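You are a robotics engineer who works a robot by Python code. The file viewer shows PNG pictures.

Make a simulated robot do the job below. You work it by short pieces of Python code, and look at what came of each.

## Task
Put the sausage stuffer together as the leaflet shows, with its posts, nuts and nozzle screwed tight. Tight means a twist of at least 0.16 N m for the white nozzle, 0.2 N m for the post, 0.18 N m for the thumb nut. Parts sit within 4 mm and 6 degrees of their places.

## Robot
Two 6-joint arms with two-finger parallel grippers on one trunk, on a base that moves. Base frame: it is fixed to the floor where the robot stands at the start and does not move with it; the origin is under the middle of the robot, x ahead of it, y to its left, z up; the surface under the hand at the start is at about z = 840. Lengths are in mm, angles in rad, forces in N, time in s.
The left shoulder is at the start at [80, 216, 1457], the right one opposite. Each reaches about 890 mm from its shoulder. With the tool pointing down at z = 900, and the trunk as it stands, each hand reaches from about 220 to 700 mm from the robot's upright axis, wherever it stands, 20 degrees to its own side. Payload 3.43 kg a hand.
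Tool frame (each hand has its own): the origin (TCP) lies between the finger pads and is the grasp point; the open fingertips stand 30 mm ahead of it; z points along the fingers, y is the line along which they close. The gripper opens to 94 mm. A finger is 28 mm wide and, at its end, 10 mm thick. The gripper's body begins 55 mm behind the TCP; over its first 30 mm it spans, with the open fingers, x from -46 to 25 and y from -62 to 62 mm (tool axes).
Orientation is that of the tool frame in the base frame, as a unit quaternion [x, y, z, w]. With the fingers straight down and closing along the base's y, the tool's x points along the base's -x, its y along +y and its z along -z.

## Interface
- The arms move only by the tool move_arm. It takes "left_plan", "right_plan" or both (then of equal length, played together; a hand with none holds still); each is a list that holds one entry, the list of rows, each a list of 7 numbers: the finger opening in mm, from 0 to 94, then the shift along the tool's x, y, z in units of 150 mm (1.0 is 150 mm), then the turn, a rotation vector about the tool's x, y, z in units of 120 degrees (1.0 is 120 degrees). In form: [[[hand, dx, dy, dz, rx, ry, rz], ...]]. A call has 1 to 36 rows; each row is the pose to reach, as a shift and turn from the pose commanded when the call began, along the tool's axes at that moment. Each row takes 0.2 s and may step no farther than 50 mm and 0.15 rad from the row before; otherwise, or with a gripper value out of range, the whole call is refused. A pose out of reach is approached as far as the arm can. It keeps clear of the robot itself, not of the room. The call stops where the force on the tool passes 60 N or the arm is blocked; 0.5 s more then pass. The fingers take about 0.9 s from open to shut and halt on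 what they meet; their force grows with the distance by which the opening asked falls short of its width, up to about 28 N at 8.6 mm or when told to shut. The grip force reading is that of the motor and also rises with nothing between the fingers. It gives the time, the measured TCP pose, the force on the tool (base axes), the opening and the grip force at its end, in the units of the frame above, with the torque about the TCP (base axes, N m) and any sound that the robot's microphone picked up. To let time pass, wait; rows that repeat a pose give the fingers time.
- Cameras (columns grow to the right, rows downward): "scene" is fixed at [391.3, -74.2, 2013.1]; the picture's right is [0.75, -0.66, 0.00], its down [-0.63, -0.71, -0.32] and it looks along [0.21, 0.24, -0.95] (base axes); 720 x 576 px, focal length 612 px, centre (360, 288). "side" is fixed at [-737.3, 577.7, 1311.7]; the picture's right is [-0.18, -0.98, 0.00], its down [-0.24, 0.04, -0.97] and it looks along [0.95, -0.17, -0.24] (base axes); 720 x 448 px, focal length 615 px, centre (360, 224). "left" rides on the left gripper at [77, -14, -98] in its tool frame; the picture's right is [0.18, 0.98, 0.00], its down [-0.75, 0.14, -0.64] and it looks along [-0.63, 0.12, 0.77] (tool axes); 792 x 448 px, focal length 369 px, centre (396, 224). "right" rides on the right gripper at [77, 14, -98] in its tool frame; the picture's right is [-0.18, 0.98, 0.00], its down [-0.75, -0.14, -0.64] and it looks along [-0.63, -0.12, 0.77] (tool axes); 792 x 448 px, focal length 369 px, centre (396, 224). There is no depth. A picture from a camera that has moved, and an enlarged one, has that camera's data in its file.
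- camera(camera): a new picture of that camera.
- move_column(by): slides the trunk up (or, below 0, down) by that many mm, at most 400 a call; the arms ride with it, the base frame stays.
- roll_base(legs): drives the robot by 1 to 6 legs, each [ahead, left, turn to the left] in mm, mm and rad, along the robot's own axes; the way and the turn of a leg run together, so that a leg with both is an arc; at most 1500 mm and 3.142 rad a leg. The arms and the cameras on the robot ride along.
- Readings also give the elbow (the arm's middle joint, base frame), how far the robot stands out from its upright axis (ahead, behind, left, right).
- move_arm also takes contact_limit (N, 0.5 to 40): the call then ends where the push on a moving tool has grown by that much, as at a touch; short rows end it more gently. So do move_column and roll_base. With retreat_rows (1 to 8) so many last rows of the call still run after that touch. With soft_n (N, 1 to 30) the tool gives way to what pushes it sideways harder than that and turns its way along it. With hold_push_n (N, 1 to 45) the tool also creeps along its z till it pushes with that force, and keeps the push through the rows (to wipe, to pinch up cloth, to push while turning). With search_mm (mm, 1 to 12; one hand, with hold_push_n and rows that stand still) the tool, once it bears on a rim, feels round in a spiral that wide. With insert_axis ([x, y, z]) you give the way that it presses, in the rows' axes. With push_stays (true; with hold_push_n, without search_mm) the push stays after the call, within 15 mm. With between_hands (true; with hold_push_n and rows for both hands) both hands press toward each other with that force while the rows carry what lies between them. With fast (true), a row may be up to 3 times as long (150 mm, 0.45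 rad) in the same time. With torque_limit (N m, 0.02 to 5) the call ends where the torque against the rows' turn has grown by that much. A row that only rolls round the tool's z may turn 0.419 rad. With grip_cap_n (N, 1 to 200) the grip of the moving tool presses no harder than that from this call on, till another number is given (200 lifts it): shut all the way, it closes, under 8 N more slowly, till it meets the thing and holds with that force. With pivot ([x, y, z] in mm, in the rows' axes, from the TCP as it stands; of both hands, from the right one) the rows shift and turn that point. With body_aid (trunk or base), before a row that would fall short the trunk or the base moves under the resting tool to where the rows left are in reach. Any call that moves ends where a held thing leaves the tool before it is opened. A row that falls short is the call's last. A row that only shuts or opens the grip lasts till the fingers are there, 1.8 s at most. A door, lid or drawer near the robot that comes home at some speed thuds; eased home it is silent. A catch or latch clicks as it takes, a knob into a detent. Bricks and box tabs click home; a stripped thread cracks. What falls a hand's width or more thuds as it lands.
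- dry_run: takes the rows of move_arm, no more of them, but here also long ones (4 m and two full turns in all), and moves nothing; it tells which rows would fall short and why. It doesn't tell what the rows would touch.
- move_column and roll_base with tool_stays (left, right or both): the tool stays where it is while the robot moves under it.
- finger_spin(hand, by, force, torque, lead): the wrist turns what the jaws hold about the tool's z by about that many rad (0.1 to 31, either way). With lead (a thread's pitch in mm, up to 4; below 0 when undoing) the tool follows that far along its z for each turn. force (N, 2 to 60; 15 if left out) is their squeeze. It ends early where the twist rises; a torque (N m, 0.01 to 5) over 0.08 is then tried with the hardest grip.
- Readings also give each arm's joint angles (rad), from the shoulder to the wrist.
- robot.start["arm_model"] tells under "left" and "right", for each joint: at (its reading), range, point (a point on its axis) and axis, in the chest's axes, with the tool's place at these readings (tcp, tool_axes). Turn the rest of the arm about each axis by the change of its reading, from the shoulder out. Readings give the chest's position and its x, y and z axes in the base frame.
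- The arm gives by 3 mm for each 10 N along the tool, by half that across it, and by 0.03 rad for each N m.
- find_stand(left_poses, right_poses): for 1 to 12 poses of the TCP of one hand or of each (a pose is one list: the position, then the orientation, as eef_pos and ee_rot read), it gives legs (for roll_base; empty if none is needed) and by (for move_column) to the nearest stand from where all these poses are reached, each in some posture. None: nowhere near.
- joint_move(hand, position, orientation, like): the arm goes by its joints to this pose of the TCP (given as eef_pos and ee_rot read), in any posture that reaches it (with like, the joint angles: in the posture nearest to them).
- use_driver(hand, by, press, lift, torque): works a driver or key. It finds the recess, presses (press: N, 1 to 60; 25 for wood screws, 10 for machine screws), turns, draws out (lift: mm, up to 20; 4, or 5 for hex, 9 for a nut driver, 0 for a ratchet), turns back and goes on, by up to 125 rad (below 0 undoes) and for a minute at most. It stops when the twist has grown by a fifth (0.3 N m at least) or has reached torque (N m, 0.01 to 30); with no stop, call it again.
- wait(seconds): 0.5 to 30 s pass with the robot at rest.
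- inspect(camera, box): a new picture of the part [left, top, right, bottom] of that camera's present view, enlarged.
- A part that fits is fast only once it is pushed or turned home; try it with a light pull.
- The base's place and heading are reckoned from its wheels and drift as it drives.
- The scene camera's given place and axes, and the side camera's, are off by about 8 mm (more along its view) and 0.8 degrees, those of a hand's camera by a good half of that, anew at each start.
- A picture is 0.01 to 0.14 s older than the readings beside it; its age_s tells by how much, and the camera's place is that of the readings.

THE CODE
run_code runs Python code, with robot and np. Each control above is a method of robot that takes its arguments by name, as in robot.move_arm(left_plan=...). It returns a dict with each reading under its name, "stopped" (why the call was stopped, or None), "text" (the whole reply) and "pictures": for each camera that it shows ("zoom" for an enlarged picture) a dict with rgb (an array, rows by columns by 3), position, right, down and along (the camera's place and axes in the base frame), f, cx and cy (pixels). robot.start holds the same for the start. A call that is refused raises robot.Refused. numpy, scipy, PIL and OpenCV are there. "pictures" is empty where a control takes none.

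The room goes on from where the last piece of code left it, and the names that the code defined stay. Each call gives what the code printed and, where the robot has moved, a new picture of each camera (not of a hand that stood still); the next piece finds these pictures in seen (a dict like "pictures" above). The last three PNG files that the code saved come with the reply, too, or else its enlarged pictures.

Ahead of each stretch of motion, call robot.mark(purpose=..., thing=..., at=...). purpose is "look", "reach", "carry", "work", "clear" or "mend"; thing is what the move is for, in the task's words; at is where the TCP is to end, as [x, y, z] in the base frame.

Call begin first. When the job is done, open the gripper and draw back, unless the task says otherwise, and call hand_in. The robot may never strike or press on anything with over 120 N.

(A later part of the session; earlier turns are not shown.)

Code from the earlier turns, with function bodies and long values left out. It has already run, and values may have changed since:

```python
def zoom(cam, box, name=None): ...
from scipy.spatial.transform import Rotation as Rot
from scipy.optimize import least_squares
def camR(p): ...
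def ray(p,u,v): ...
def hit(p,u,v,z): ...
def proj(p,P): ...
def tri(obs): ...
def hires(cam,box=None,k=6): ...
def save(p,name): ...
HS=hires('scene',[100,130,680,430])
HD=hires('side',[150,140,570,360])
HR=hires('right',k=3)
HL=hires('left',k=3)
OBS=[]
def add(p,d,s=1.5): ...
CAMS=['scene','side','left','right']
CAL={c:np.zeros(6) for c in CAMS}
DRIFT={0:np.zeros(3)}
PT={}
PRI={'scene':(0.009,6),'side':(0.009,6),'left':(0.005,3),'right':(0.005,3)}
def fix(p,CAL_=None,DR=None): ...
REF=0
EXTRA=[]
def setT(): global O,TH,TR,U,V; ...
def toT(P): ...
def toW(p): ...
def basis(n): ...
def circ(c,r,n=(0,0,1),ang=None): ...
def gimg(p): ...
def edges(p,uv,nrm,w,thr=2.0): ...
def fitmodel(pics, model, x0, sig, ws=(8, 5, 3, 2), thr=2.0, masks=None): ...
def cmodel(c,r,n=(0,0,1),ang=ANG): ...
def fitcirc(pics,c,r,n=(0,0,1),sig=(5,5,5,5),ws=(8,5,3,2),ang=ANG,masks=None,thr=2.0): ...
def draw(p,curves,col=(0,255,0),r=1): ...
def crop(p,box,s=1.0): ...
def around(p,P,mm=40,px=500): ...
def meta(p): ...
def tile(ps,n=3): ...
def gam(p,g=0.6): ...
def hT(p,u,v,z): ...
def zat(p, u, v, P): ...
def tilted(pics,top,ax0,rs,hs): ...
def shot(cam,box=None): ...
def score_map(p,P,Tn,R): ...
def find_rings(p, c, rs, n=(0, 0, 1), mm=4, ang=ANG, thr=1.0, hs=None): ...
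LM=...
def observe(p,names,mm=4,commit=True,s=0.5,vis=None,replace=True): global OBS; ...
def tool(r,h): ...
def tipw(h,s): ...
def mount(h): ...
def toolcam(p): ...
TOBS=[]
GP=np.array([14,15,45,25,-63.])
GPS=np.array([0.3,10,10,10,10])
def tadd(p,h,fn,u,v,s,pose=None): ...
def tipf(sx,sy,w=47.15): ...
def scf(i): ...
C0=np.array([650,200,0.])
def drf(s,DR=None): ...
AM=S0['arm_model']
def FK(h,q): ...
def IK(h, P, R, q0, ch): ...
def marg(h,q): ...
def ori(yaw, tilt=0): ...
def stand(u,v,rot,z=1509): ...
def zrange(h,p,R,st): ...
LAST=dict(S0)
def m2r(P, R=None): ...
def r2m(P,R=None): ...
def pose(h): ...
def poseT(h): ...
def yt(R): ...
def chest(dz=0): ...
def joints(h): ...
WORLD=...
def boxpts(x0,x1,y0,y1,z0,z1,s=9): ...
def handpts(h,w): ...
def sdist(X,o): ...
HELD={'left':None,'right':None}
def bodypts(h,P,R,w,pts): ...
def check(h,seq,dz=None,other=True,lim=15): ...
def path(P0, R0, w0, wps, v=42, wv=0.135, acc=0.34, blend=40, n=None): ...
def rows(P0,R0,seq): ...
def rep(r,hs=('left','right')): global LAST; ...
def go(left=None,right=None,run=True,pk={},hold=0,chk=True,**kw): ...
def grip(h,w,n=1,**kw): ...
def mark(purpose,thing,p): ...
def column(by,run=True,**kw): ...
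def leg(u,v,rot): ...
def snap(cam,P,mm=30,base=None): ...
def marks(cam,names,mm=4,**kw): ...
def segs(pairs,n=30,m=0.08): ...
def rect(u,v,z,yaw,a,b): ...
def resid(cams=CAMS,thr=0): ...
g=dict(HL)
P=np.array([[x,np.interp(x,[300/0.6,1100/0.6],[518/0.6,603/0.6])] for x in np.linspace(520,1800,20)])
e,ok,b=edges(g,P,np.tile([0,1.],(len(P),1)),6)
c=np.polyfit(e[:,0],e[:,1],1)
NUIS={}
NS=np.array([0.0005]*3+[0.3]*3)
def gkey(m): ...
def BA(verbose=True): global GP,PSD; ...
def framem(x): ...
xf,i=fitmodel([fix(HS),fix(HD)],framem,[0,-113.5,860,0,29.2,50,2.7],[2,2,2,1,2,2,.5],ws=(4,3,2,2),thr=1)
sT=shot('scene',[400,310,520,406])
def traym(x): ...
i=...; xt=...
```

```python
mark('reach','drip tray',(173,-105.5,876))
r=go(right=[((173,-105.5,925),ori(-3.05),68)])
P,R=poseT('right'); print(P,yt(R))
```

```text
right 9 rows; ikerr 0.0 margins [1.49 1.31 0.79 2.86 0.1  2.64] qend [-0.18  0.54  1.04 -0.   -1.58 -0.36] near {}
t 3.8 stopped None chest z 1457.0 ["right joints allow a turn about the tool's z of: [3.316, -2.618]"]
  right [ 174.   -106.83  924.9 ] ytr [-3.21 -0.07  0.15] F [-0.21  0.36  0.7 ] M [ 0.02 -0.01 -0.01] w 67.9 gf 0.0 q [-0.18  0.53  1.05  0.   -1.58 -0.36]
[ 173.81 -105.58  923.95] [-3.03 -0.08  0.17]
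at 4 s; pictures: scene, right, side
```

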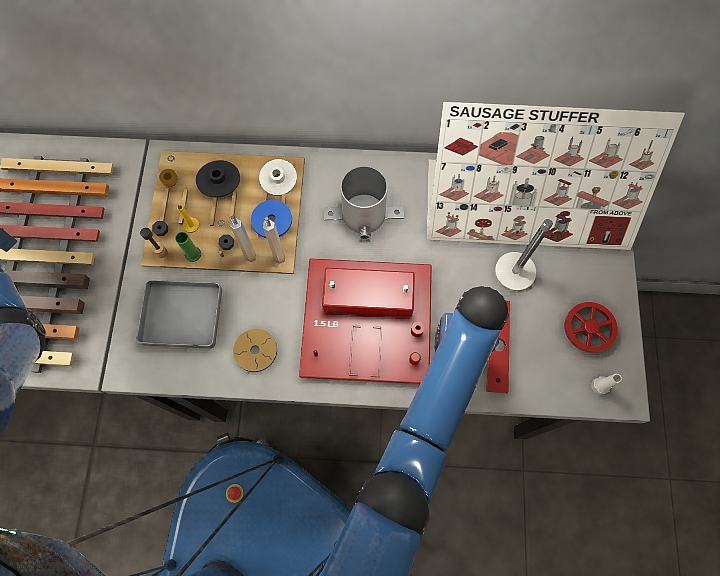

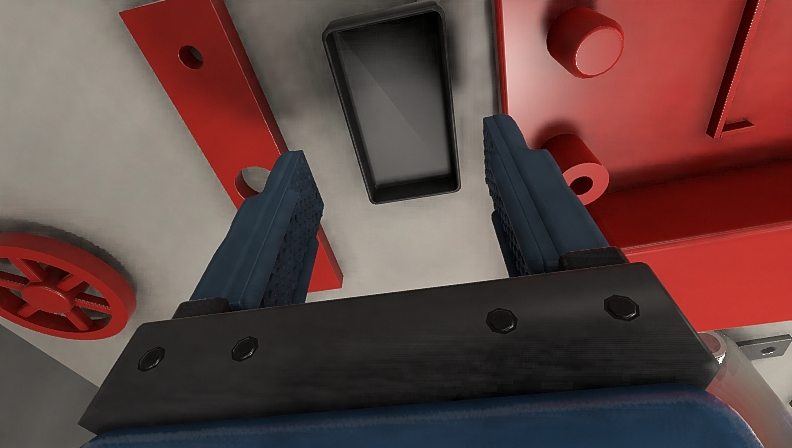

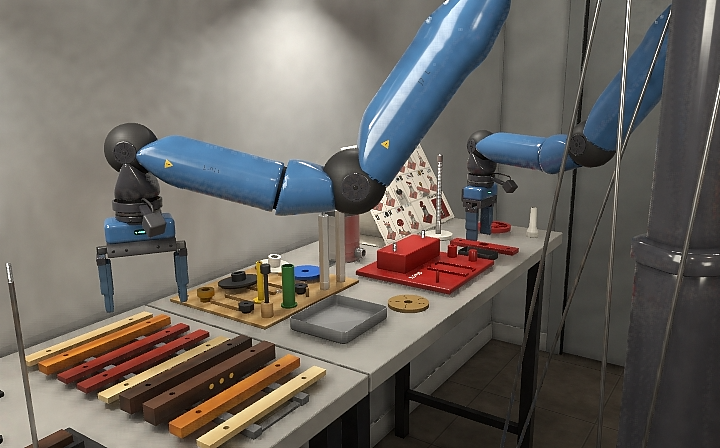

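```python
LM['gpeg']=[8.3]
T_=marks('right',['bar2','sock','gpeg','earL'],3)
sB=shot('scene',[335,290,455,386]); T_+=observe(sB,['sock','gpeg'],3)
BA(); setT()
hT_=snap('right',toW([173,-105.5,856]),55)
xt,i=fitmodel([gam(fix(hT_))],traym,[173,-105.5,855.6,-3.05,25,45],[2,2,0.3,2,.3,.3],ws=(4,3,2),thr=1); print(xt,i)
W1=shot('right',[0,215,220,345])
save(tile(T_,6),'l1.png'); save(tile([draw(gam(fix(hT_)),[traym(xt)[0]]),gam(W1)],2),'l2.png')
print(toT(PT['gpeg']),toT(PT['sock']))
```

```text
right bar2 {'n': 120, 'inl': 0.88, 'med': 0.37, 'q': 2.9, 'shift': array([1.33, 0.  ]), 'scale': -1.4, 'ppm': 13.6} 
right sock {'n': 194, 'inl': 0.9, 'med': 0.36, 'q': 4.0, 'shift': array([ 0.93, -0.25]), 'scale': -0.6, 'ppm': 9.7} 
right gpeg {'n': 120, 'inl': 0.53, 'med': 0.97, 'q': 3.1, 'shift': array([ 1.22, -0.23]), 'scale': -1.9, 'ppm': 11.6} REJECT
right earL {'n': 120, 'inl': 0.84, 'med': 0.4, 'q': 3.3, 'shift': array([2.28, 0.42]), 'scale': -1.9, 'ppm': 6.8} 
scene sock {'n': 240, 'inl': 1.0, 'med': 0.07, 'q': 6.1, 'shift': array([-0.03, -0.07]), 'scale': -0.2, 'ppm': 3.1} 
scene gpeg {'n': 120, 'inl': 1.0, 'med': 0.1, 'q': 5.0, 'shift': array([-0.34, -0.23]), 'scale': -6.0, 'ppm': 3.2} 
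rms 0.31 bad []
left [-0.06  0.17  0.24] [ 1.78 -4.04 -5.87] +- [0.1  0.06 0.06] [0.18 0.29 0.36]
right [ 0.33 -0.43  0.06] [0.81 1.77 1.96] +- [0.08 0.07 0.05] [0.19 0.24 0.36]
drift 1 [ 0.81 -3.03] -0.311
nuis [('r', [0.02, 0.08, -0.03], [0.1, -0.2, -0.5])]
[ 172.96 -105.17  855.56   -3.05   24.79   44.61] {'n': 120, 'inl': 1.0, 'med': 0.1}
[  94.8  -125.31  880.6 ] [ 97.97 -68.26 881.88]
at 4 s; pictures: l1.png, l2.png
```

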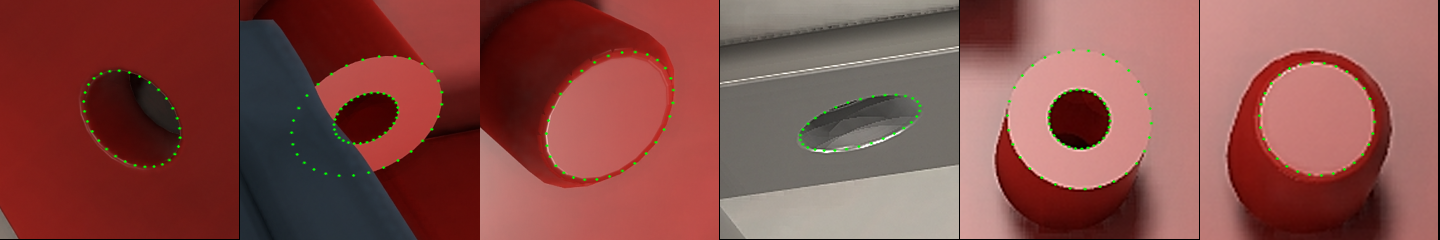

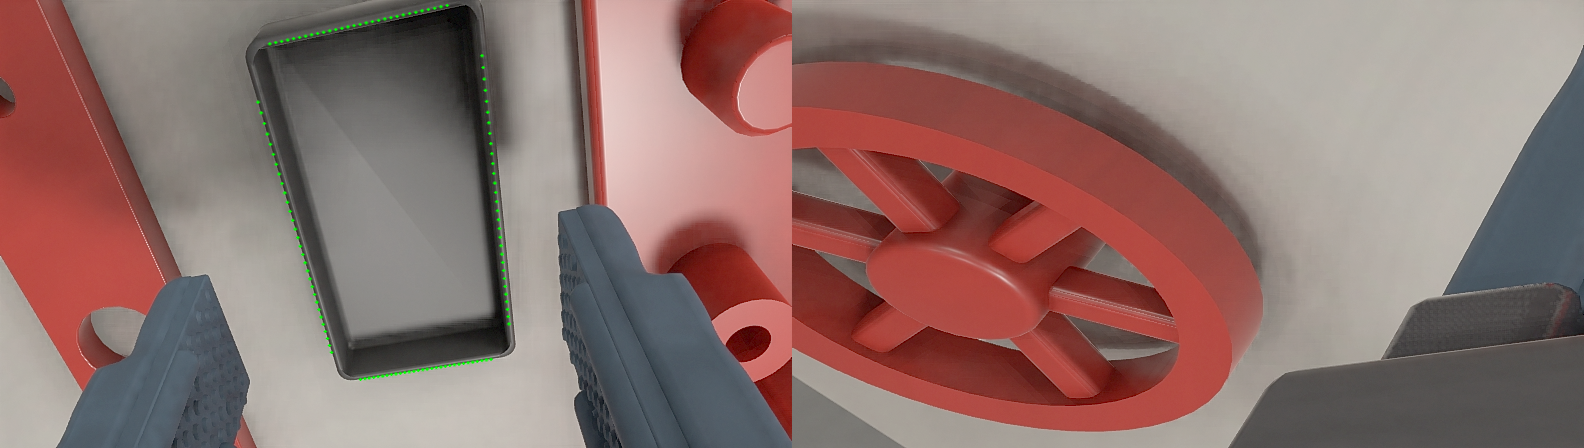

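```python
LM['gpeg']=[7.8]
r=go(right=[((173,-105.3,876),ori(-3.05),64)])
r=grip('right',44,2)
P,R=poseT('right'); print(P,yt(R))
WORLD.pop('tray'); HELD['right']=boxpts(-45,45,-25,25,20,38)
if r['right_grip_width']>46:
    mark('carry','drip tray',(0,-113.1,893))
    r=go(right=[((173,-105.3,945),None,None),((0,-113.1,945),ori(0),None),((0,-113.1,906),None,None,25)],pk=dict(blend=30))
    P,R=poseT('right'); print(P,yt(R))
```

```text
right 4 rows; ikerr 0.0 margins [1.68 1.6  0.58 2.86 0.45 2.64] qend [-0.18  0.57  0.83 -0.   -1.4  -0.36] near {'tray': (4.2, 3), 'table': (7.7, 3), 'plate': (6.2, 2)}
t 5.1 stopped None chest z 1457.0 ["right joints allow a turn about the tool's z of: [3.316, -2.618]"]
  right [ 172.06 -105.22  876.2 ] ytr [-3.12  0.    0.  ] F [ 0.43  0.56 -0.6 ] M [-0.01  0.02  0.03] w 64.2 gf 0.0 q [-0.18  0.57  0.83  0.   -1.4  -0.36]
t 6.1 stopped None chest z 1457.0 ["right joints allow a turn about the tool's z of: [3.316, -2.618]"]
  right [ 172.06 -105.08  875.9 ] ytr [-3.12  0.    0.  ] F [-0.07  0.21 -0.6 ] M [0.01 0.02 0.02] w 44.2 gf 0.1 q [-0.18  0.57  0.83  0.   -1.4  -0.36]
[ 172.68 -103.9   876.18] [-3.29  0.14  0.02]
at 6 s; pictures: scene, right, side
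```

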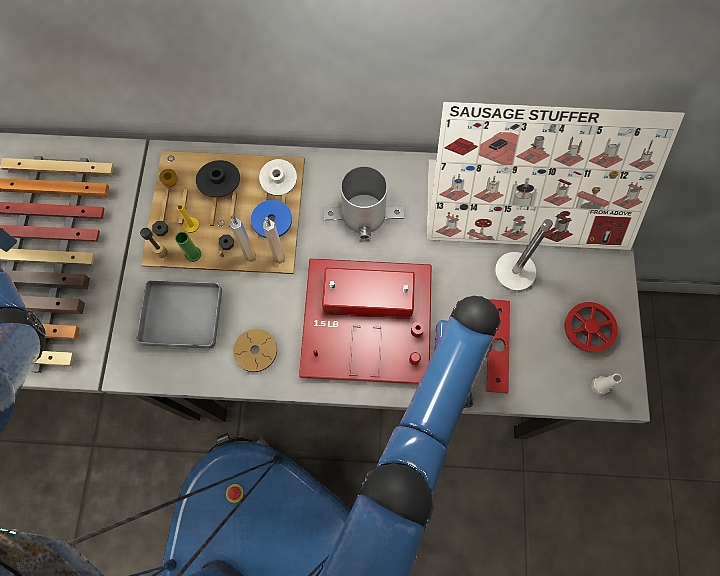

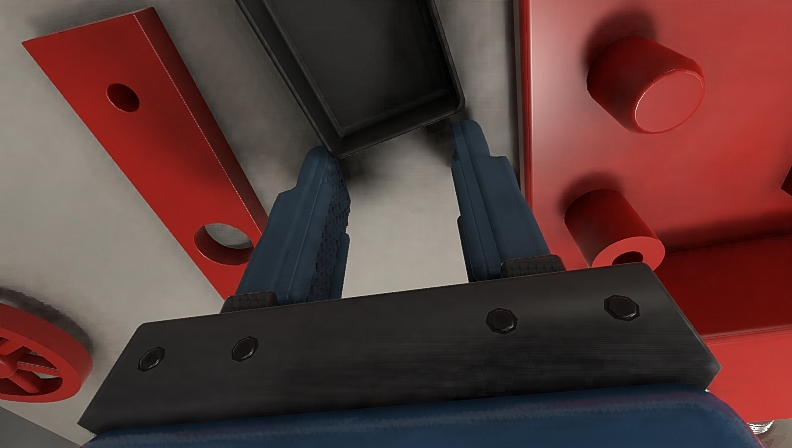

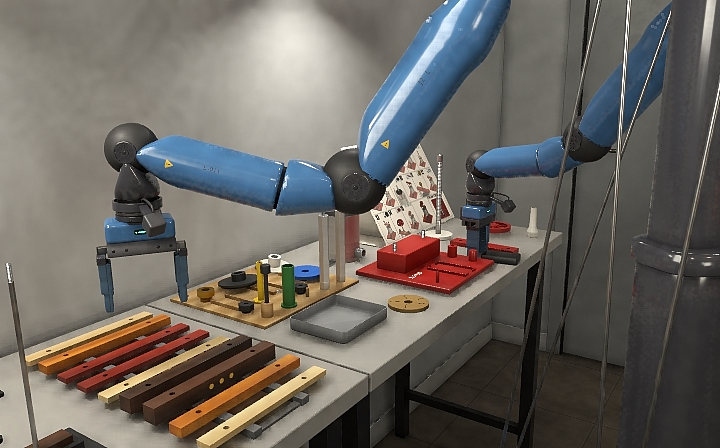

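```python
a=shot('right',[230,0,560,187]); b=shot('side',[450,215,540,271]); c=shot('scene',[410,330,530,426])
save(tile([gam(a),b,c],2),'l1.png'); print(r['text'])
fa=fix(a)
```

```text
t: 6.1
left_eef_pos: [177.9, 735.1, 999.0]
left_ee_rot: [-0.102, 0.995, 0.0, 0.0]
left_contact_force: [0.5, 0.9, -0.2]
left_mean force: [0.14, 0.15, -0.04]
left_moment: [0.0, -0.03, -0.02]
left_grip_width: 94.3
left_grip_force: 0.0
left_joint angles: [1.25, 0.475, 0.0, 1.377, 0.0, -1.852, -1.25]
left_elbow: [142.8, 420.7, 1149.3]
right_eef_pos: [700.9, 3.8, 875.9]
right_ee_rot: [-0.364, 0.932, 0.0, 0.0]
right_contact_force: [0.1, 0.2, -0.6]
right_mean force: [0.07, -0.34, 0.17]
right_moment: [0.02, 0.01, 0.02]
right_grip_width: 44.2
right_grip_force: 0.1
right_joint angles: [-0.183, 0.572, 0.0, 0.827, 0.0, -1.4, -0.358]
right_elbow: [417.5, -112.7, 1171.0]
right joints allow a turn about the tool's z of: [3.316, -2.618]
trunk travel left (down, up): [-788.0, 52.0]
robot x, y, heading: [83.3, -1.0, 0.204]
stands out: [653.0, 406.0, 765.0, 327.0]
chest position: [86.4, -3.2, 1457.0]
chest axes: [[0.9792, 0.2028, -0.0002], [-0.2028, 0.9792, -0.0001], [0.0002, 0.0002, 1.0]]
at 6 s; pictures: l1.png
```

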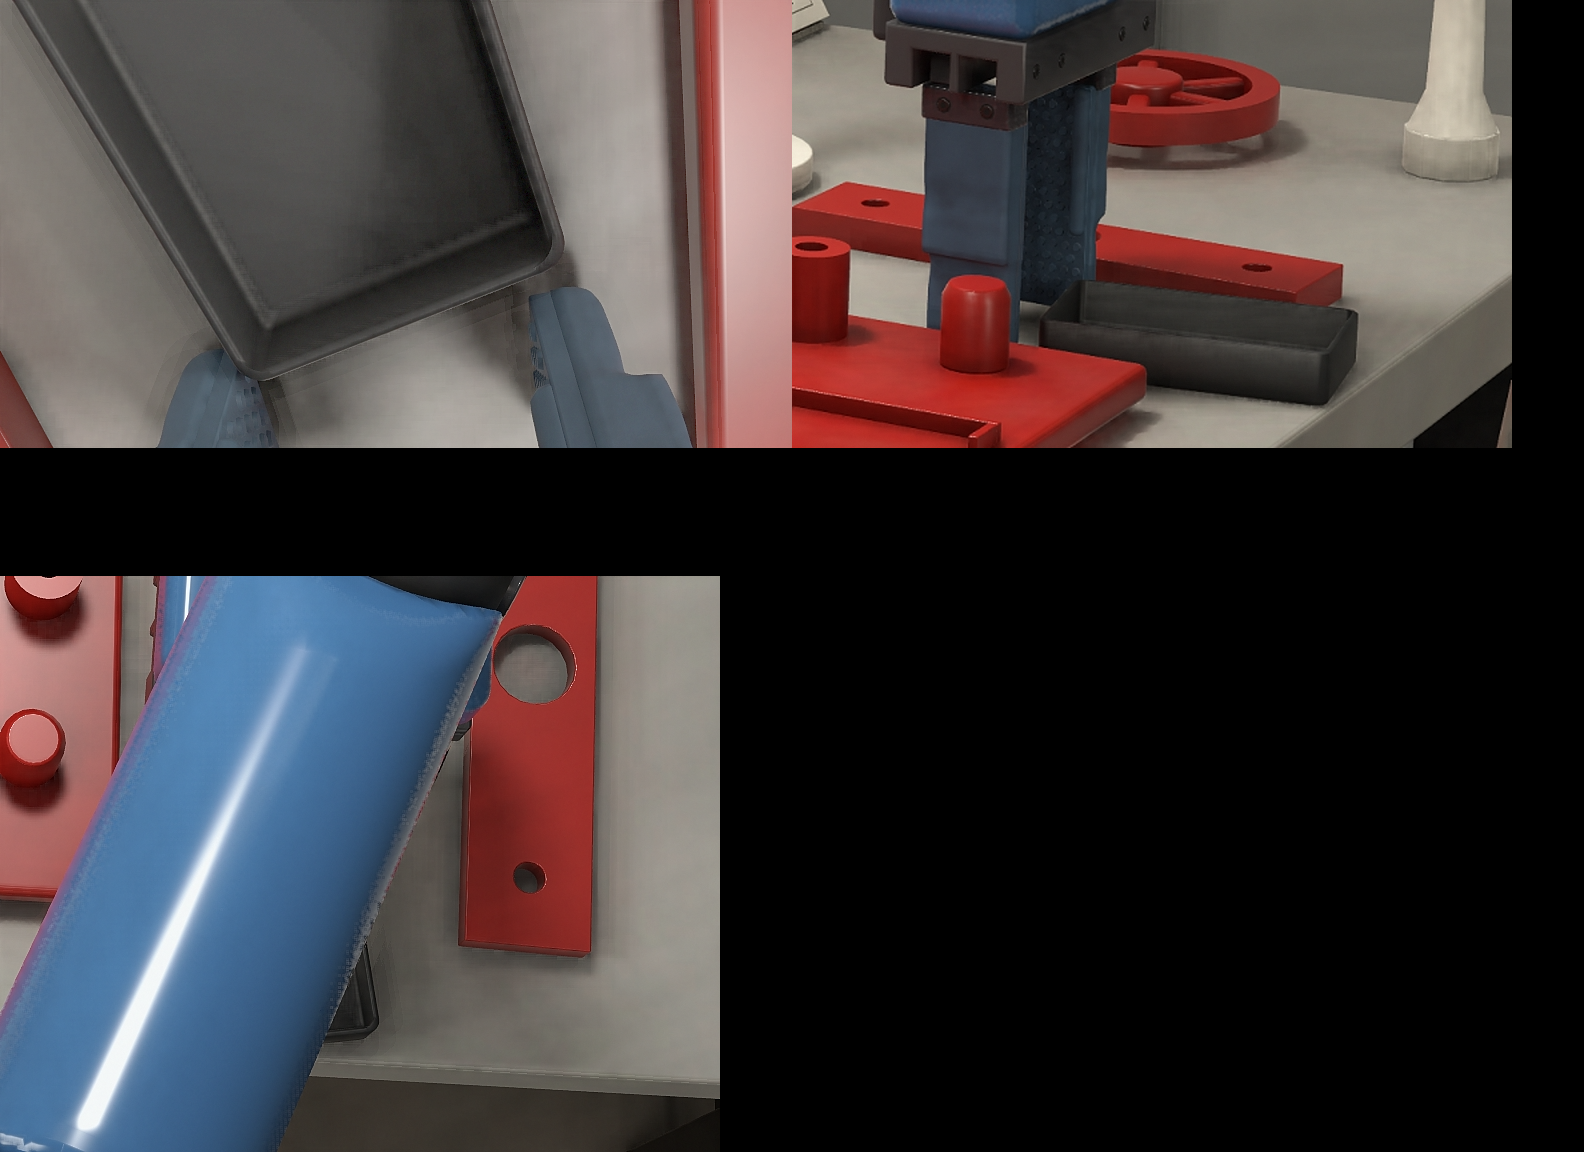

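```python
c1=hT(fa,252,378,855.6); c2=hT(fa,566,258,855.6); print(c1,c2)
yw=np.degrees(np.arctan2(*(c1-c2)[1::-1])); ce=(c1+c2)/2+45*np.array([np.sin(np.radians(yw)),-np.cos(np.radians(yw)),0]); print(yw,ce)
xt,i=fitmodel([gam(fa),gam(fix(b))],traym,[ce[0],ce[1],855.6,yw,25,45],[2,2,0.5,2,.2,.2],ws=(10,6,4,3,2),thr=1); print(xt,i)
save(tile([draw(gam(fa),[traym(xt)[0]]),draw(gam(fix(b)),[traym(xt)[0]])],2),'l1.png')
T_=marks('right',['bar2','gpeg','barc'],3); save(tile(T_,6),'l2.png'); BA(); setT()
```

```text
[ 192.26 -117.67  855.6 ] [ 143.84 -124.8   855.6 ]
8.376454804446197 [ 174.6  -165.75  855.6 ]
[ 175.14 -165.    856.09    8.87   25.31   45.  ] {'n': 179, 'inl': 0.7, 'med': 0.36}
right bar2 {'n': 120, 'inl': 0.8, 'med': 0.32, 'q': 3.0, 'shift': array([0.63, 0.88]), 'scale': -1.7, 'ppm': 14.0} 
right gpeg {'n': 120, 'inl': 0.82, 'med': 0.49, 'q': 3.1, 'shift': array([-0.86,  1.08]), 'scale': -0.5, 'ppm': 11.9} 
right barc {'n': 120, 'inl': 0.76, 'med': 0.55, 'q': 3.3, 'shift': array([0.15, 0.69]), 'scale': -0.3, 'ppm': 9.3} 
rms 0.33 bad []
left [-0.09  0.18  0.23] [ 1.74 -4.12 -5.89] +- [0.1  0.06 0.06] [0.18 0.28 0.36]
right [ 0.28 -0.4   0.05] [0.74 1.67 1.9 ] +- [0.07 0.06 0.05] [0.19 0.23 0.36]
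drift 1 [ 0.67 -3.11] -0.313
nuis [('r', [0.01, 0.01, -0.02], [0.0, -0.3, -0.5]), ('r', [0.01, 0.08, -0.02], [0.2, -0.1, -0.4])]
at 6 s; pictures: l1.png, l2.png
```

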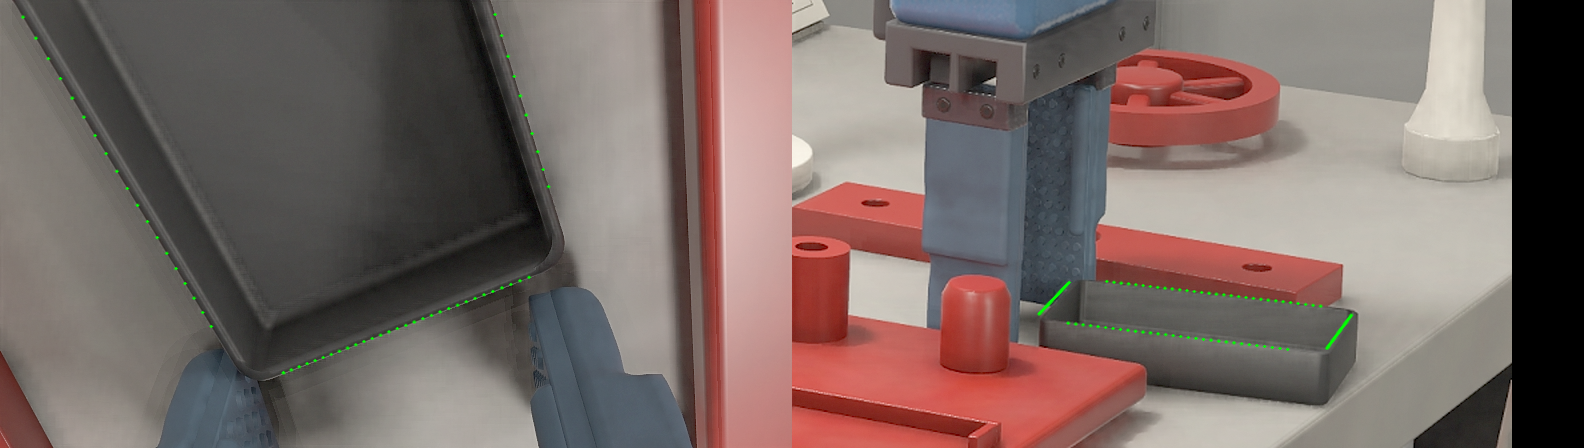

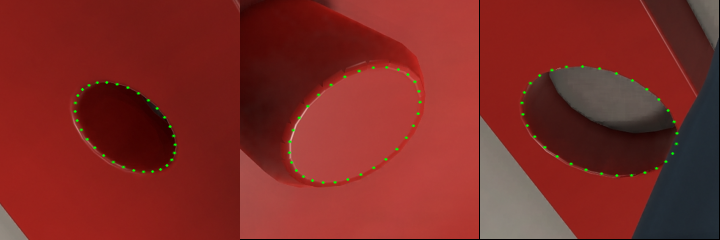

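```python
HELD['right']=None
yw=8.8; ax=np.array([-np.sin(np.radians(yw)),np.cos(np.radians(yw)),0]); gp=np.array([175.0,-165.2,876])+27*ax
mark('mend','drip tray',gp)
r=go(right=[((169,-101,877),ori(2),62,12),((168,-115,877),ori(7),62,15),(gp,ori(yw),61,15)],pk=dict(blend=5))
a=shot('right',[230,0,560,187]); fa=fix(a); save(draw(gam(fa),[traym(xt)[0]]),'l1.png'); P,R=poseT('right'); print(P,yt(R))
```

```text
right 6 rows; ikerr 0.0 margins [1.68 1.59 0.57 2.86 0.52 2.41] qend [-0.16  0.44  1.04 -0.   -1.48 -0.59] near {'table': (7.7, 5), 'plate': (2.2, 3)}
t 7.7 stopped None chest z 1457.0 ["right joints allow a turn about the tool's z of: [3.491, -2.269]"]
  right [ 171.5  -140.19  876.6 ] ytr [ 8.87 -0.1   0.05] F [ 0.06 -0.78  0.5 ] M [ 0.01 -0.04  0.01] w 61.1 gf 0.0 q [-0.16  0.44  1.04  0.   -1.49 -0.59]
[ 170.56 -140.73  877.16] [ 8.89 -0.04 -0.05]
at 8 s; pictures: scene, right, side, l1.png
```

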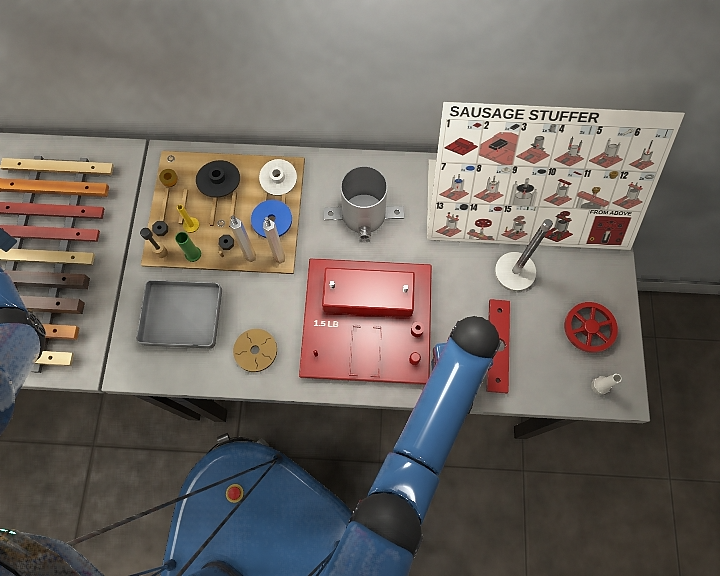

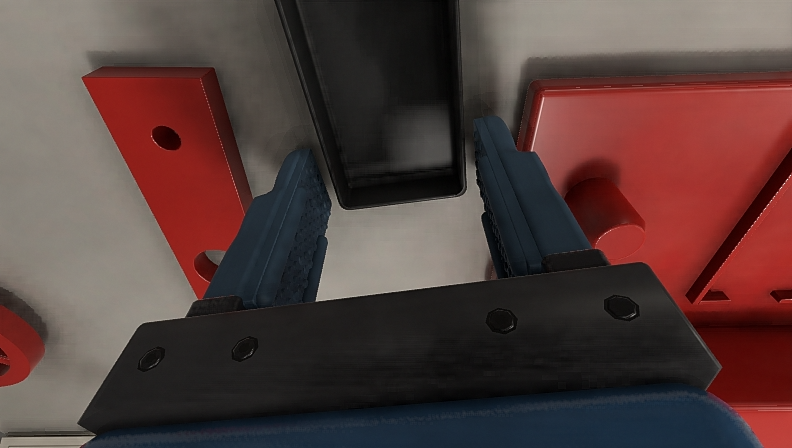

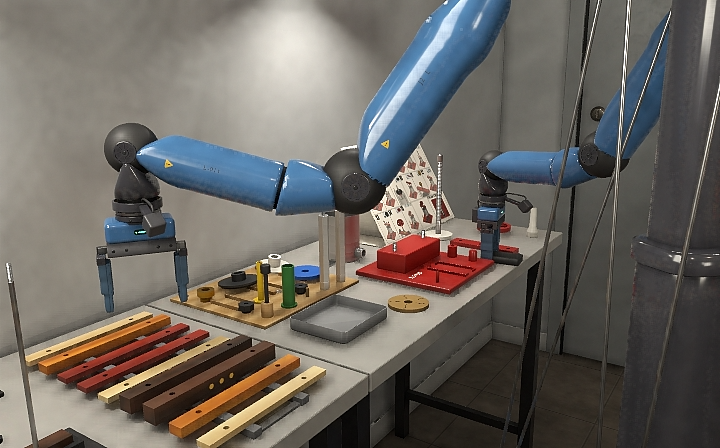

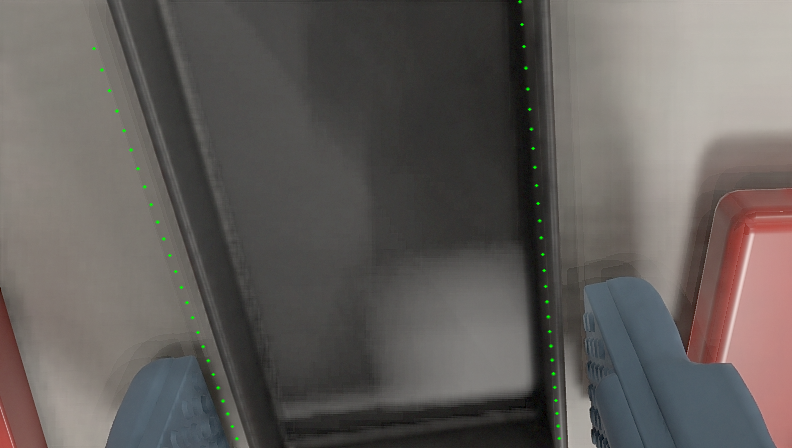

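```python
r=grip('right',42,1,grip_cap_n=7)
a=shot('right',[230,0,620,221]); fa=fix(a)
xt,i=fitmodel([gam(fa)],traym,[174,-165,855.6,7.5,25,45],[2,2,0.3,2,.2,.01],ws=(14,8,4,3,2),thr=1); print(xt,i)
save(draw(gam(fa),[traym(xt)[0]]),'l1.png')
```

```text
t 9.1 stopped None chest z 1457.0 ["right joints allow a turn about the tool's z of: [3.491, -2.269]"]
  right [ 171.15 -140.4   876.4 ] ytr [ 8.87 -0.1   0.05] F [-0.77  0.64  0.1 ] M [-0.01  0.03  0.02] w 51.1 gf 6.1 q [-0.16  0.44  1.05  0.   -1.49 -0.59]
[ 173.29 -164.1   855.63    7.55   25.5    45.  ] {'n': 60, 'inl': 0.87, 'med': 0.24}
at 9 s; pictures: scene, right, side, l1.png
```

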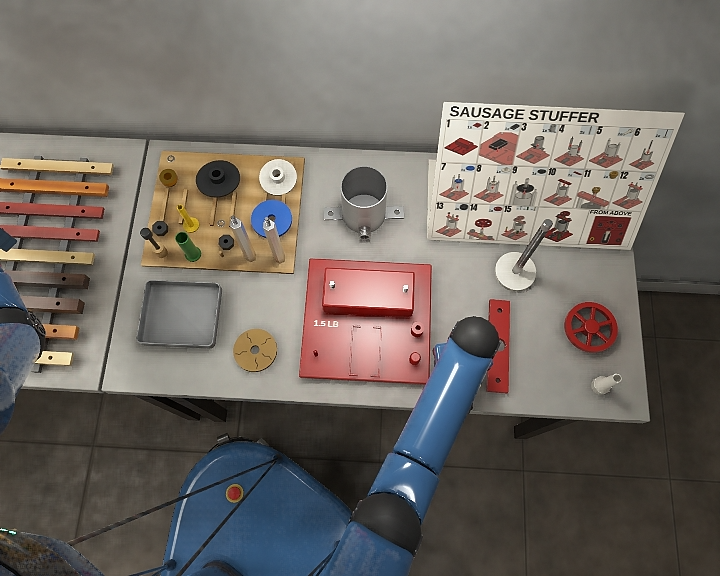

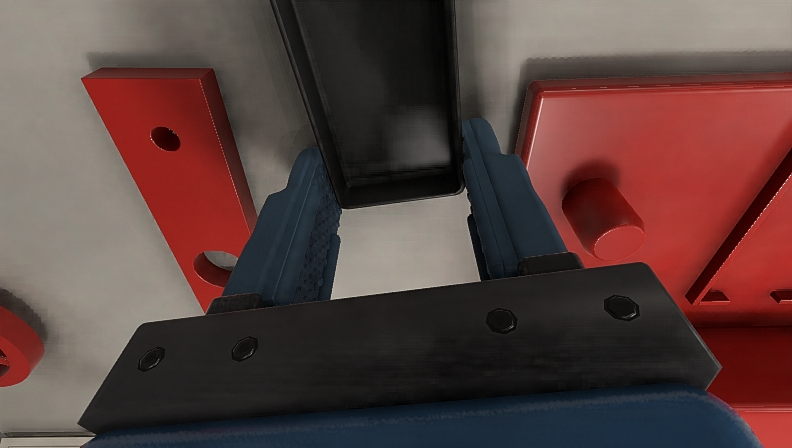

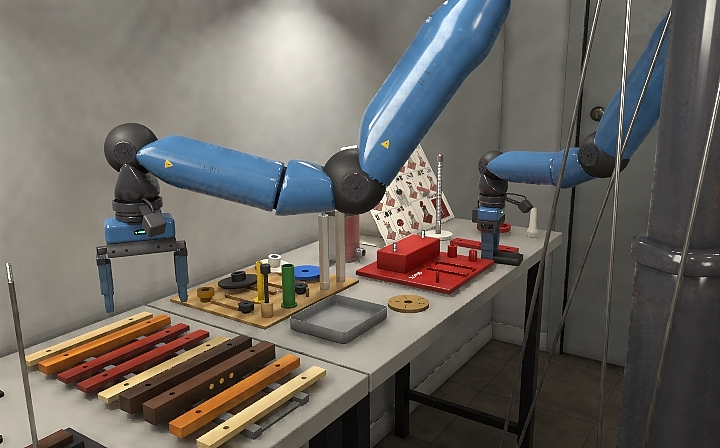

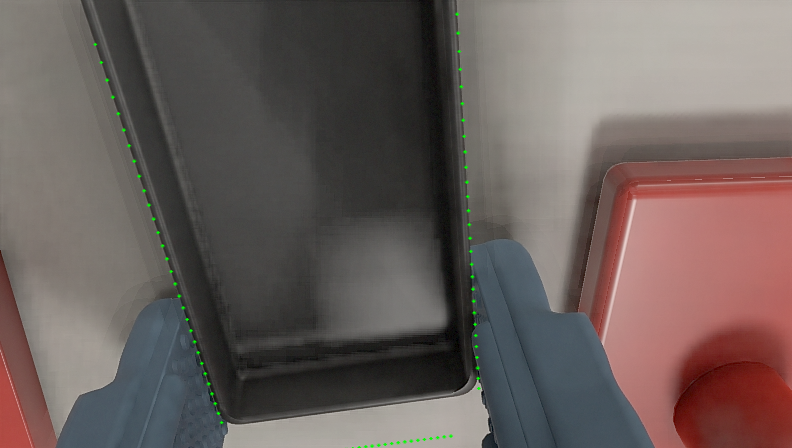

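```python
xt,i=fitmodel([gam(fa)],traym,[174,-170,855.6,7.5,25,45],[2,3,0.3,2,.2,.01],ws=(14,8,4,3,2),thr=1); print(xt,i)
P,R=toolcam(a); P,R=r2m(P,R); tc=R.T@(toW(xt[:3])-P); dy=xt[3]-yt(R)[0]; print(tc,dy)
HELD['right']=boxpts(tc[0]-45,tc[0]+45,-25,25,tc[2],tc[2]+18)
Rt=ori(-dy); tgt=toT(toW([0,-113.1,854.2+18])-Rt@tc); print(tgt)
mark('carry','drip tray',tgt); p0=toT(P)
r=go(right=[(p0+[0,0,68],None,None),(tgt+[0,0,52],Rt,None),(tgt+[0,0,14],None,None,25)],pk=dict(blend=28,v=36))
P,R=poseT('right'); print(P,yt(R))
```

```text
[ 174.56 -173.64  855.61    7.46   25.51   45.  ] {'n': 82, 'inl': 0.95, 'med': 0.11}
[32.89  0.79 21.34] -1.4054014726849786
[ -0.02 -80.2  893.54]
right 11 rows; ikerr 0.0 margins [1.35 1.56 0.83 2.86 0.29 2.41] qend [-0.52  0.47  1.09  0.   -1.56 -0.1 ] near {'table': (4.9, 0), 'plate': (13.5, 0)}
t 11.6 stopped None chest z 1457.0 ["right joints allow a turn about the tool's z of: [2.967, -2.793]"]
  right [  0.5  -79.98 906.8 ] ytr [1.49 0.15 0.06] F [ 0.49 -0.22  0.6 ] M [0.01 0.05 0.02] w 51.1 gf 5.7 q [-0.51  0.47  1.09  0.   -1.56 -0.11]
[  1.36 -79.46 907.74] [1.6  0.2  0.07]
at 12 s; pictures: scene, right, side
```

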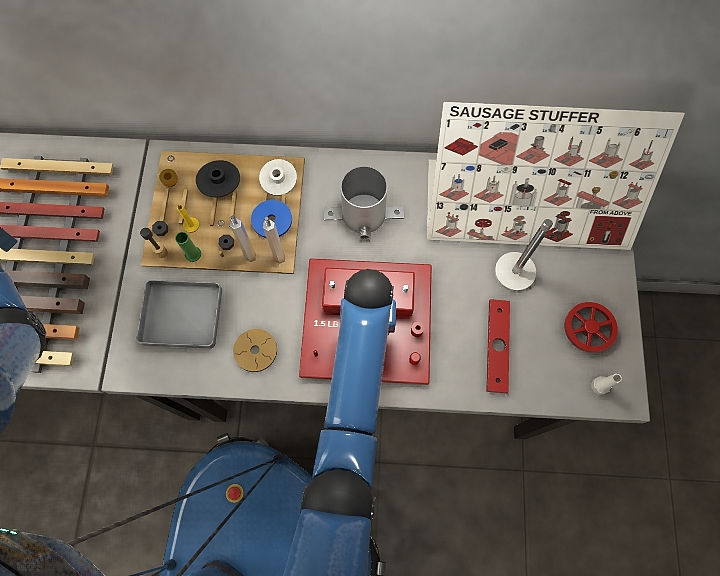

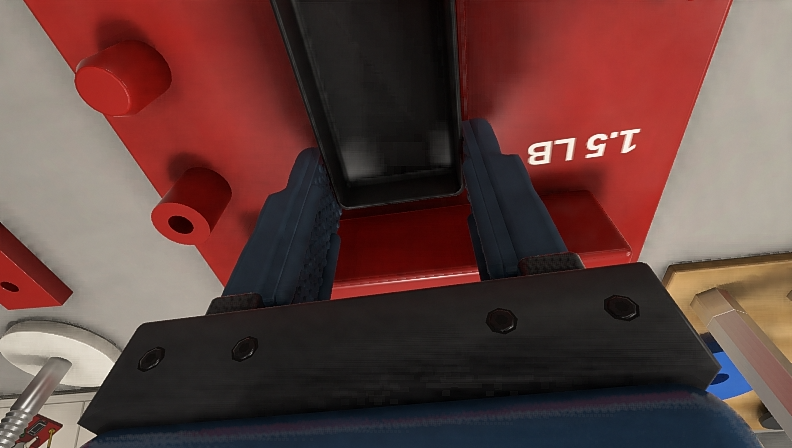

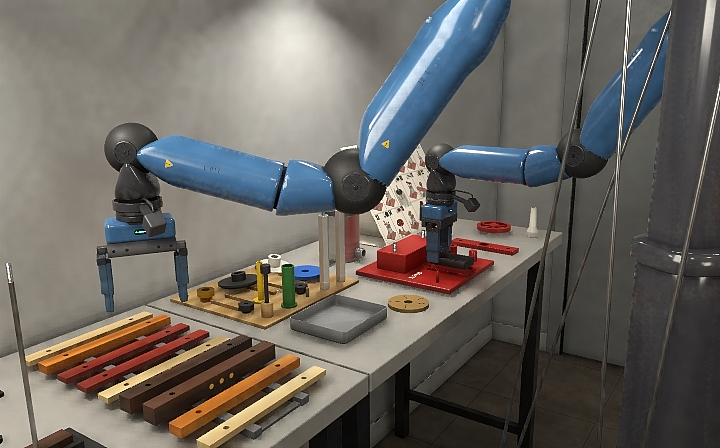

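```python
NS=np.array([0.0008]*3+[0.6]*3)
def fix(p,nu=True):
    c=CAL[p['cam']].copy()
    if nu and not p.get('fixed'): c+=NUIS.get(gkey(p),0)
    R=camR(p); pos=np.array(p['position'])+R@c[3:]; R=R@Rot.from_rotvec(c[:3]).as_matrix()
    if p['cam'] in('left','right'): Q,t=drf(p['stand']); pos=Q@pos+t; R=Q@R
    q=dict(p); q.update(position=pos,right=R[:,0],down=R[:,1],along=R[:,2],fixed=True); return q
def toolof(f):
    # true tool pose (map frame) from a corrected hand picture
    c=CAL[f['cam']]; R=camR(f)@Rot.from_rotvec(c[:3]).as_matrix().T; pos=f['position']-R@c[3:]; t,M=mount(f['cam']); Rt=R@M.T; return pos-Rt@t,Rt
def pose(h):
    p=shot(h); P,R=toolof(fix(p))
    if gkey(p) in NUIS: return P,R
    P2,R2=r2m(*tool(LAST,h))
    return ((P+P2)/2,R@Rot.from_rotvec(0.3*Rot.from_matrix(R.T@R2).as_rotvec()).as_matrix()) if np.linalg.norm(P-P2)<4 else (P,R)
T_=marks('right',['gpeg','sock','bar1'],3); save(tile(T_,6),'l2.png'); BA(); setT()
a=shot('right',[230,0,620,221]); fa=fix(a); b=snap('side',toW([0,-113,870]),45); fb=fix(b)
P,R=pose('right'); c=toT(P+R@tc); print(toT(P),yt(R),c)
xt,i=fitmodel([gam(fa),gam(fb)],traym,[c[0],c[1],c[2],0,25.4,45],[2,3,0.5,2,.2,.01],ws=(6,4,3,2),thr=1); print(xt,i)
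save(tile([draw(gam(fa),[traym(xt)[0],framem(xf)[0]]),draw(gam(fb),[traym(xt)[0],framem(xf)[0]])],2),'l1.png')
```

```text
right gpeg {'n': 120, 'inl': 0.58, 'med': 0.78, 'q': 2.1, 'shift': array([-0.42,  0.29]), 'scale': 4.1, 'ppm': 11.9} REJECT
right sock {'n': 240, 'inl': 0.99, 'med': 0.39, 'q': 5.1, 'shift': array([-0.12,  0.84]), 'scale': 0.3, 'ppm': 9.7} 
right bar1 {'n': 120, 'inl': 0.81, 'med': 0.55, 'q': 4.0, 'shift': array([-0.69,  0.83]), 'scale': -1.7, 'ppm': 9.4} 
rms 0.30 bad []
left [-0.12  0.17  0.25] [ 1.78 -4.2  -5.88] +- [0.11 0.07 0.07] [0.2  0.31 0.37]
right [ 0.25 -0.37  0.07] [0.67 1.59 1.94] +- [0.09 0.07 0.06] [0.19 0.26 0.37]
drift 1 [ 0.71 -3.31] -0.272
nuis []
[  1.4  -79.97 907.16] [1.67 0.19 0.08] [   1.54 -112.8   885.71]
[   1.41 -112.99  886.43    0.13   25.32   45.  ] {'n': 191, 'inl': 0.76, 'med': 0.43}
at 12 s; pictures: l2.png, l1.png
```

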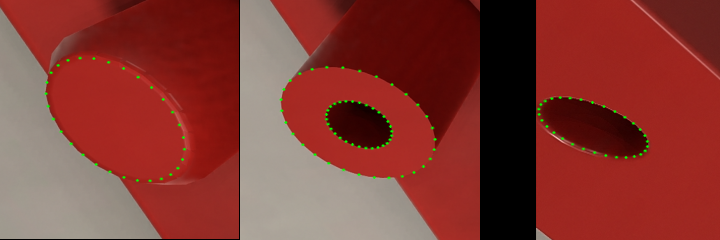

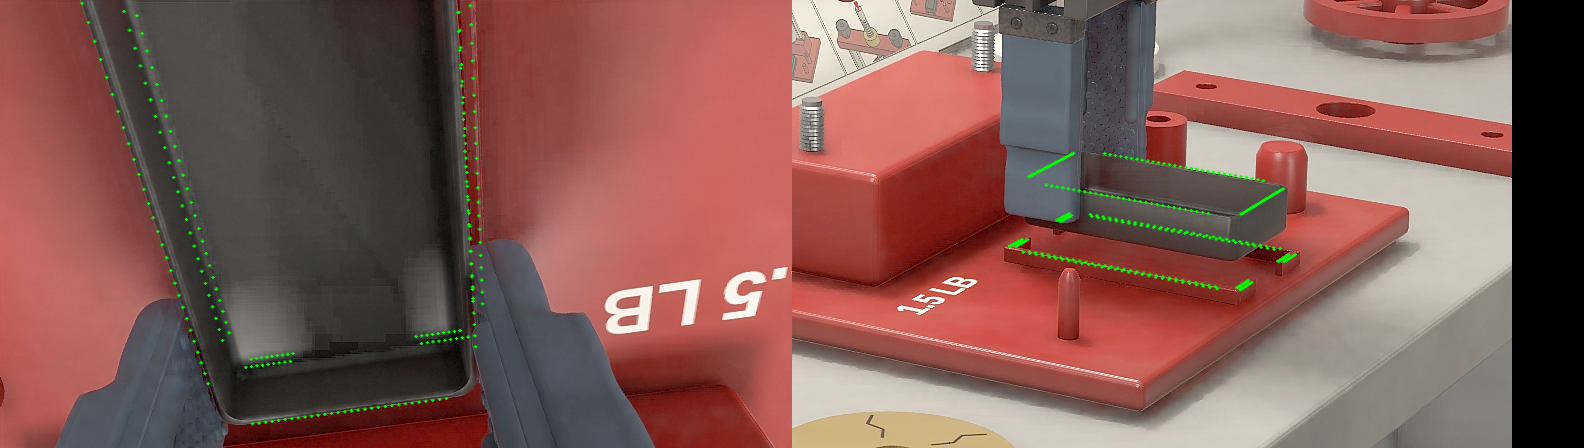

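```python
p0=toT(P); Rn=Rot.from_rotvec([0,0,np.radians(-0.13)]).as_matrix()@R
r=go(right=[(p0+[-1.4,-0.1,-5],Rn,None,5),(p0+[-1.4,-0.1,-15.5],None,None,4)],pk=dict(blend=2),contact_limit=4,chk=False)
b=snap('side',toW([0,-113,870]),45); fb=fix(b); save(gam(fb),'l1.png')
```

```text
t 12.8 stopped None chest z 1457.0 ["right joints allow a turn about the tool's z of: [2.967, -2.793]"]
  right [  0.13 -81.   892.8 ] ytr [1.54 0.15 0.06] F [1.   0.84 2.5 ] M [-0.06 -0.01 -0.04] w 51.1 gf 5.4 q [-0.52  0.48  1.03  0.   -1.51 -0.11]
at 13 s; pictures: scene, right, side, l1.png
```

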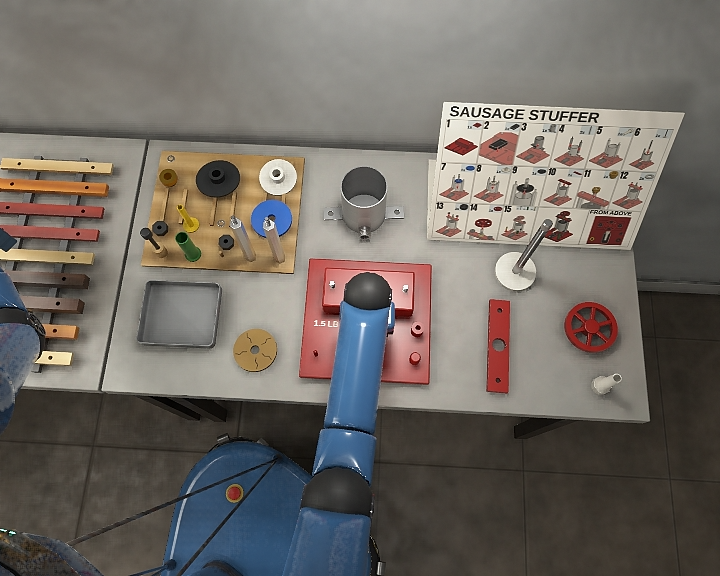

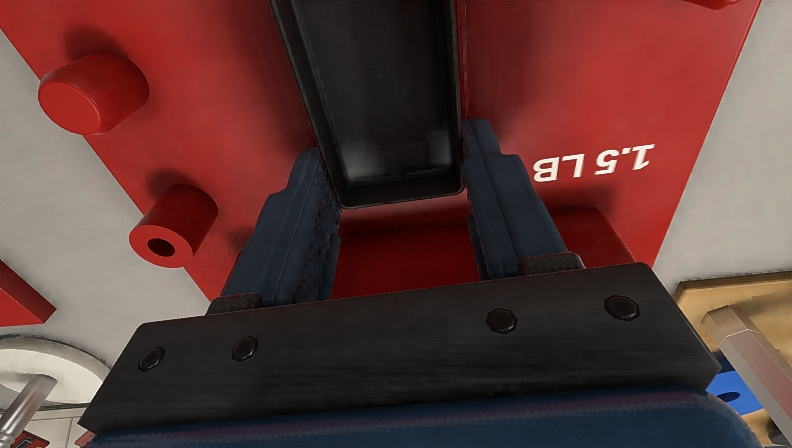

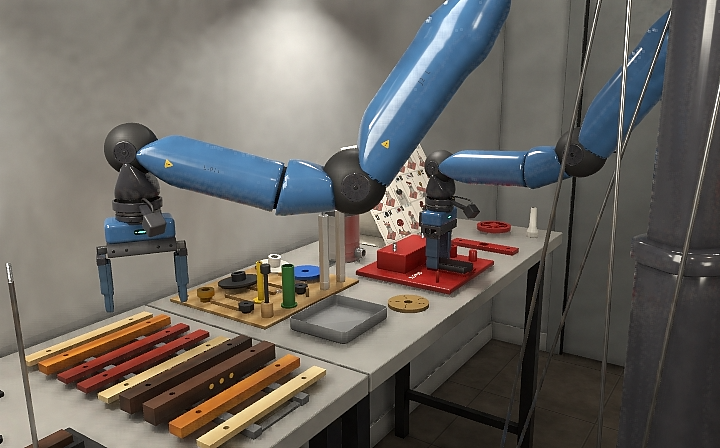

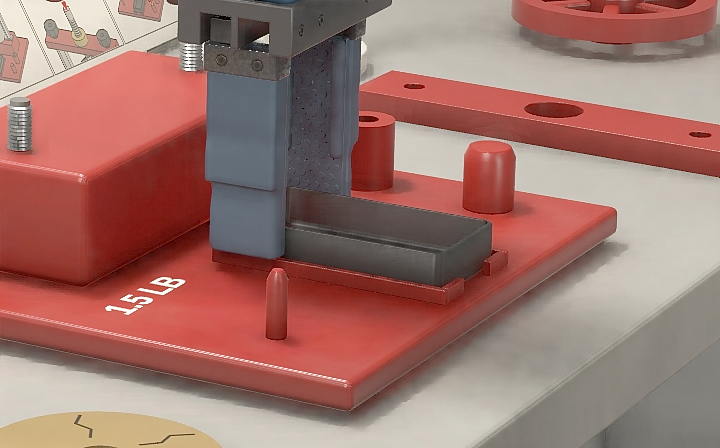

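```python
ZT=837.6
HELD['right']=None; WORLD['tray']=('b',-25,25,-158,-68,854,872.3)
print(toT(PT['cylrim']),toT(PT['noz']),toT(PT['earL']),toT(PT['earR']))
mark('clear','drip tray',(0,-81,960))
r=grip('right',62,1,grip_cap_n=200)
RW=[((0,-81,975),None,62),((300,-150,1060),ori(-30),55),((453.5,-153.5,1090),ori(-45),50)]
LW=[((-640,130,1065),ori(-15),94),((-280,225,1105),ori(0),94),((-19.4,188,1104),ori(4.4),94)]
s=go(left=LW,right=RW,run=False,pk=dict(blend=80))
```

```text
[-19.47 187.83 957.6 ] [ 453.72 -153.1   923.42] [-89.13 181.88 842.9 ] [ 50.27 192.61 842.91]
t 13.6 stopped None chest z 1456.9 ["right joints allow a turn about the tool's z of: [2.967, -2.793]"]
  right [ -0.36 -80.64 891.6 ] ytr [1.54 0.15 0.06] F [-1.13  0.15  0.4 ] M [-0.01  0.01 -0.01] w 62.3 gf 0.1 q [-0.52  0.48  1.03  0.   -1.51 -0.11]
left 21 rows; ikerr 0.0 margins [ 0.62  1.06  0.28  2.86 -0.04  1.78] qend [-0.02  1.1   0.53  0.   -1.63  0.69] near {}
right 21 rows; ikerr 0.0 margins [1.35 1.03 0.16 2.86 0.08 2.87] qend [ 0.25  1.14  0.41 -0.   -1.55 -0.06] near {'plate': (10.8, 0), 'tray': (5.5, 0)}
left hand would fall short: row 6, 7, 8, 9, 10, 11, 12, 13 (row 6: joint 5 at its end (1 is at the shoulder); short by 11.0 mm and 0.0 rad; another posture of the arm reaches the last pose; with body_aid the robot looks for a place from which the rows are in reach)
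at 14 s; pictures: scene, right, side
```

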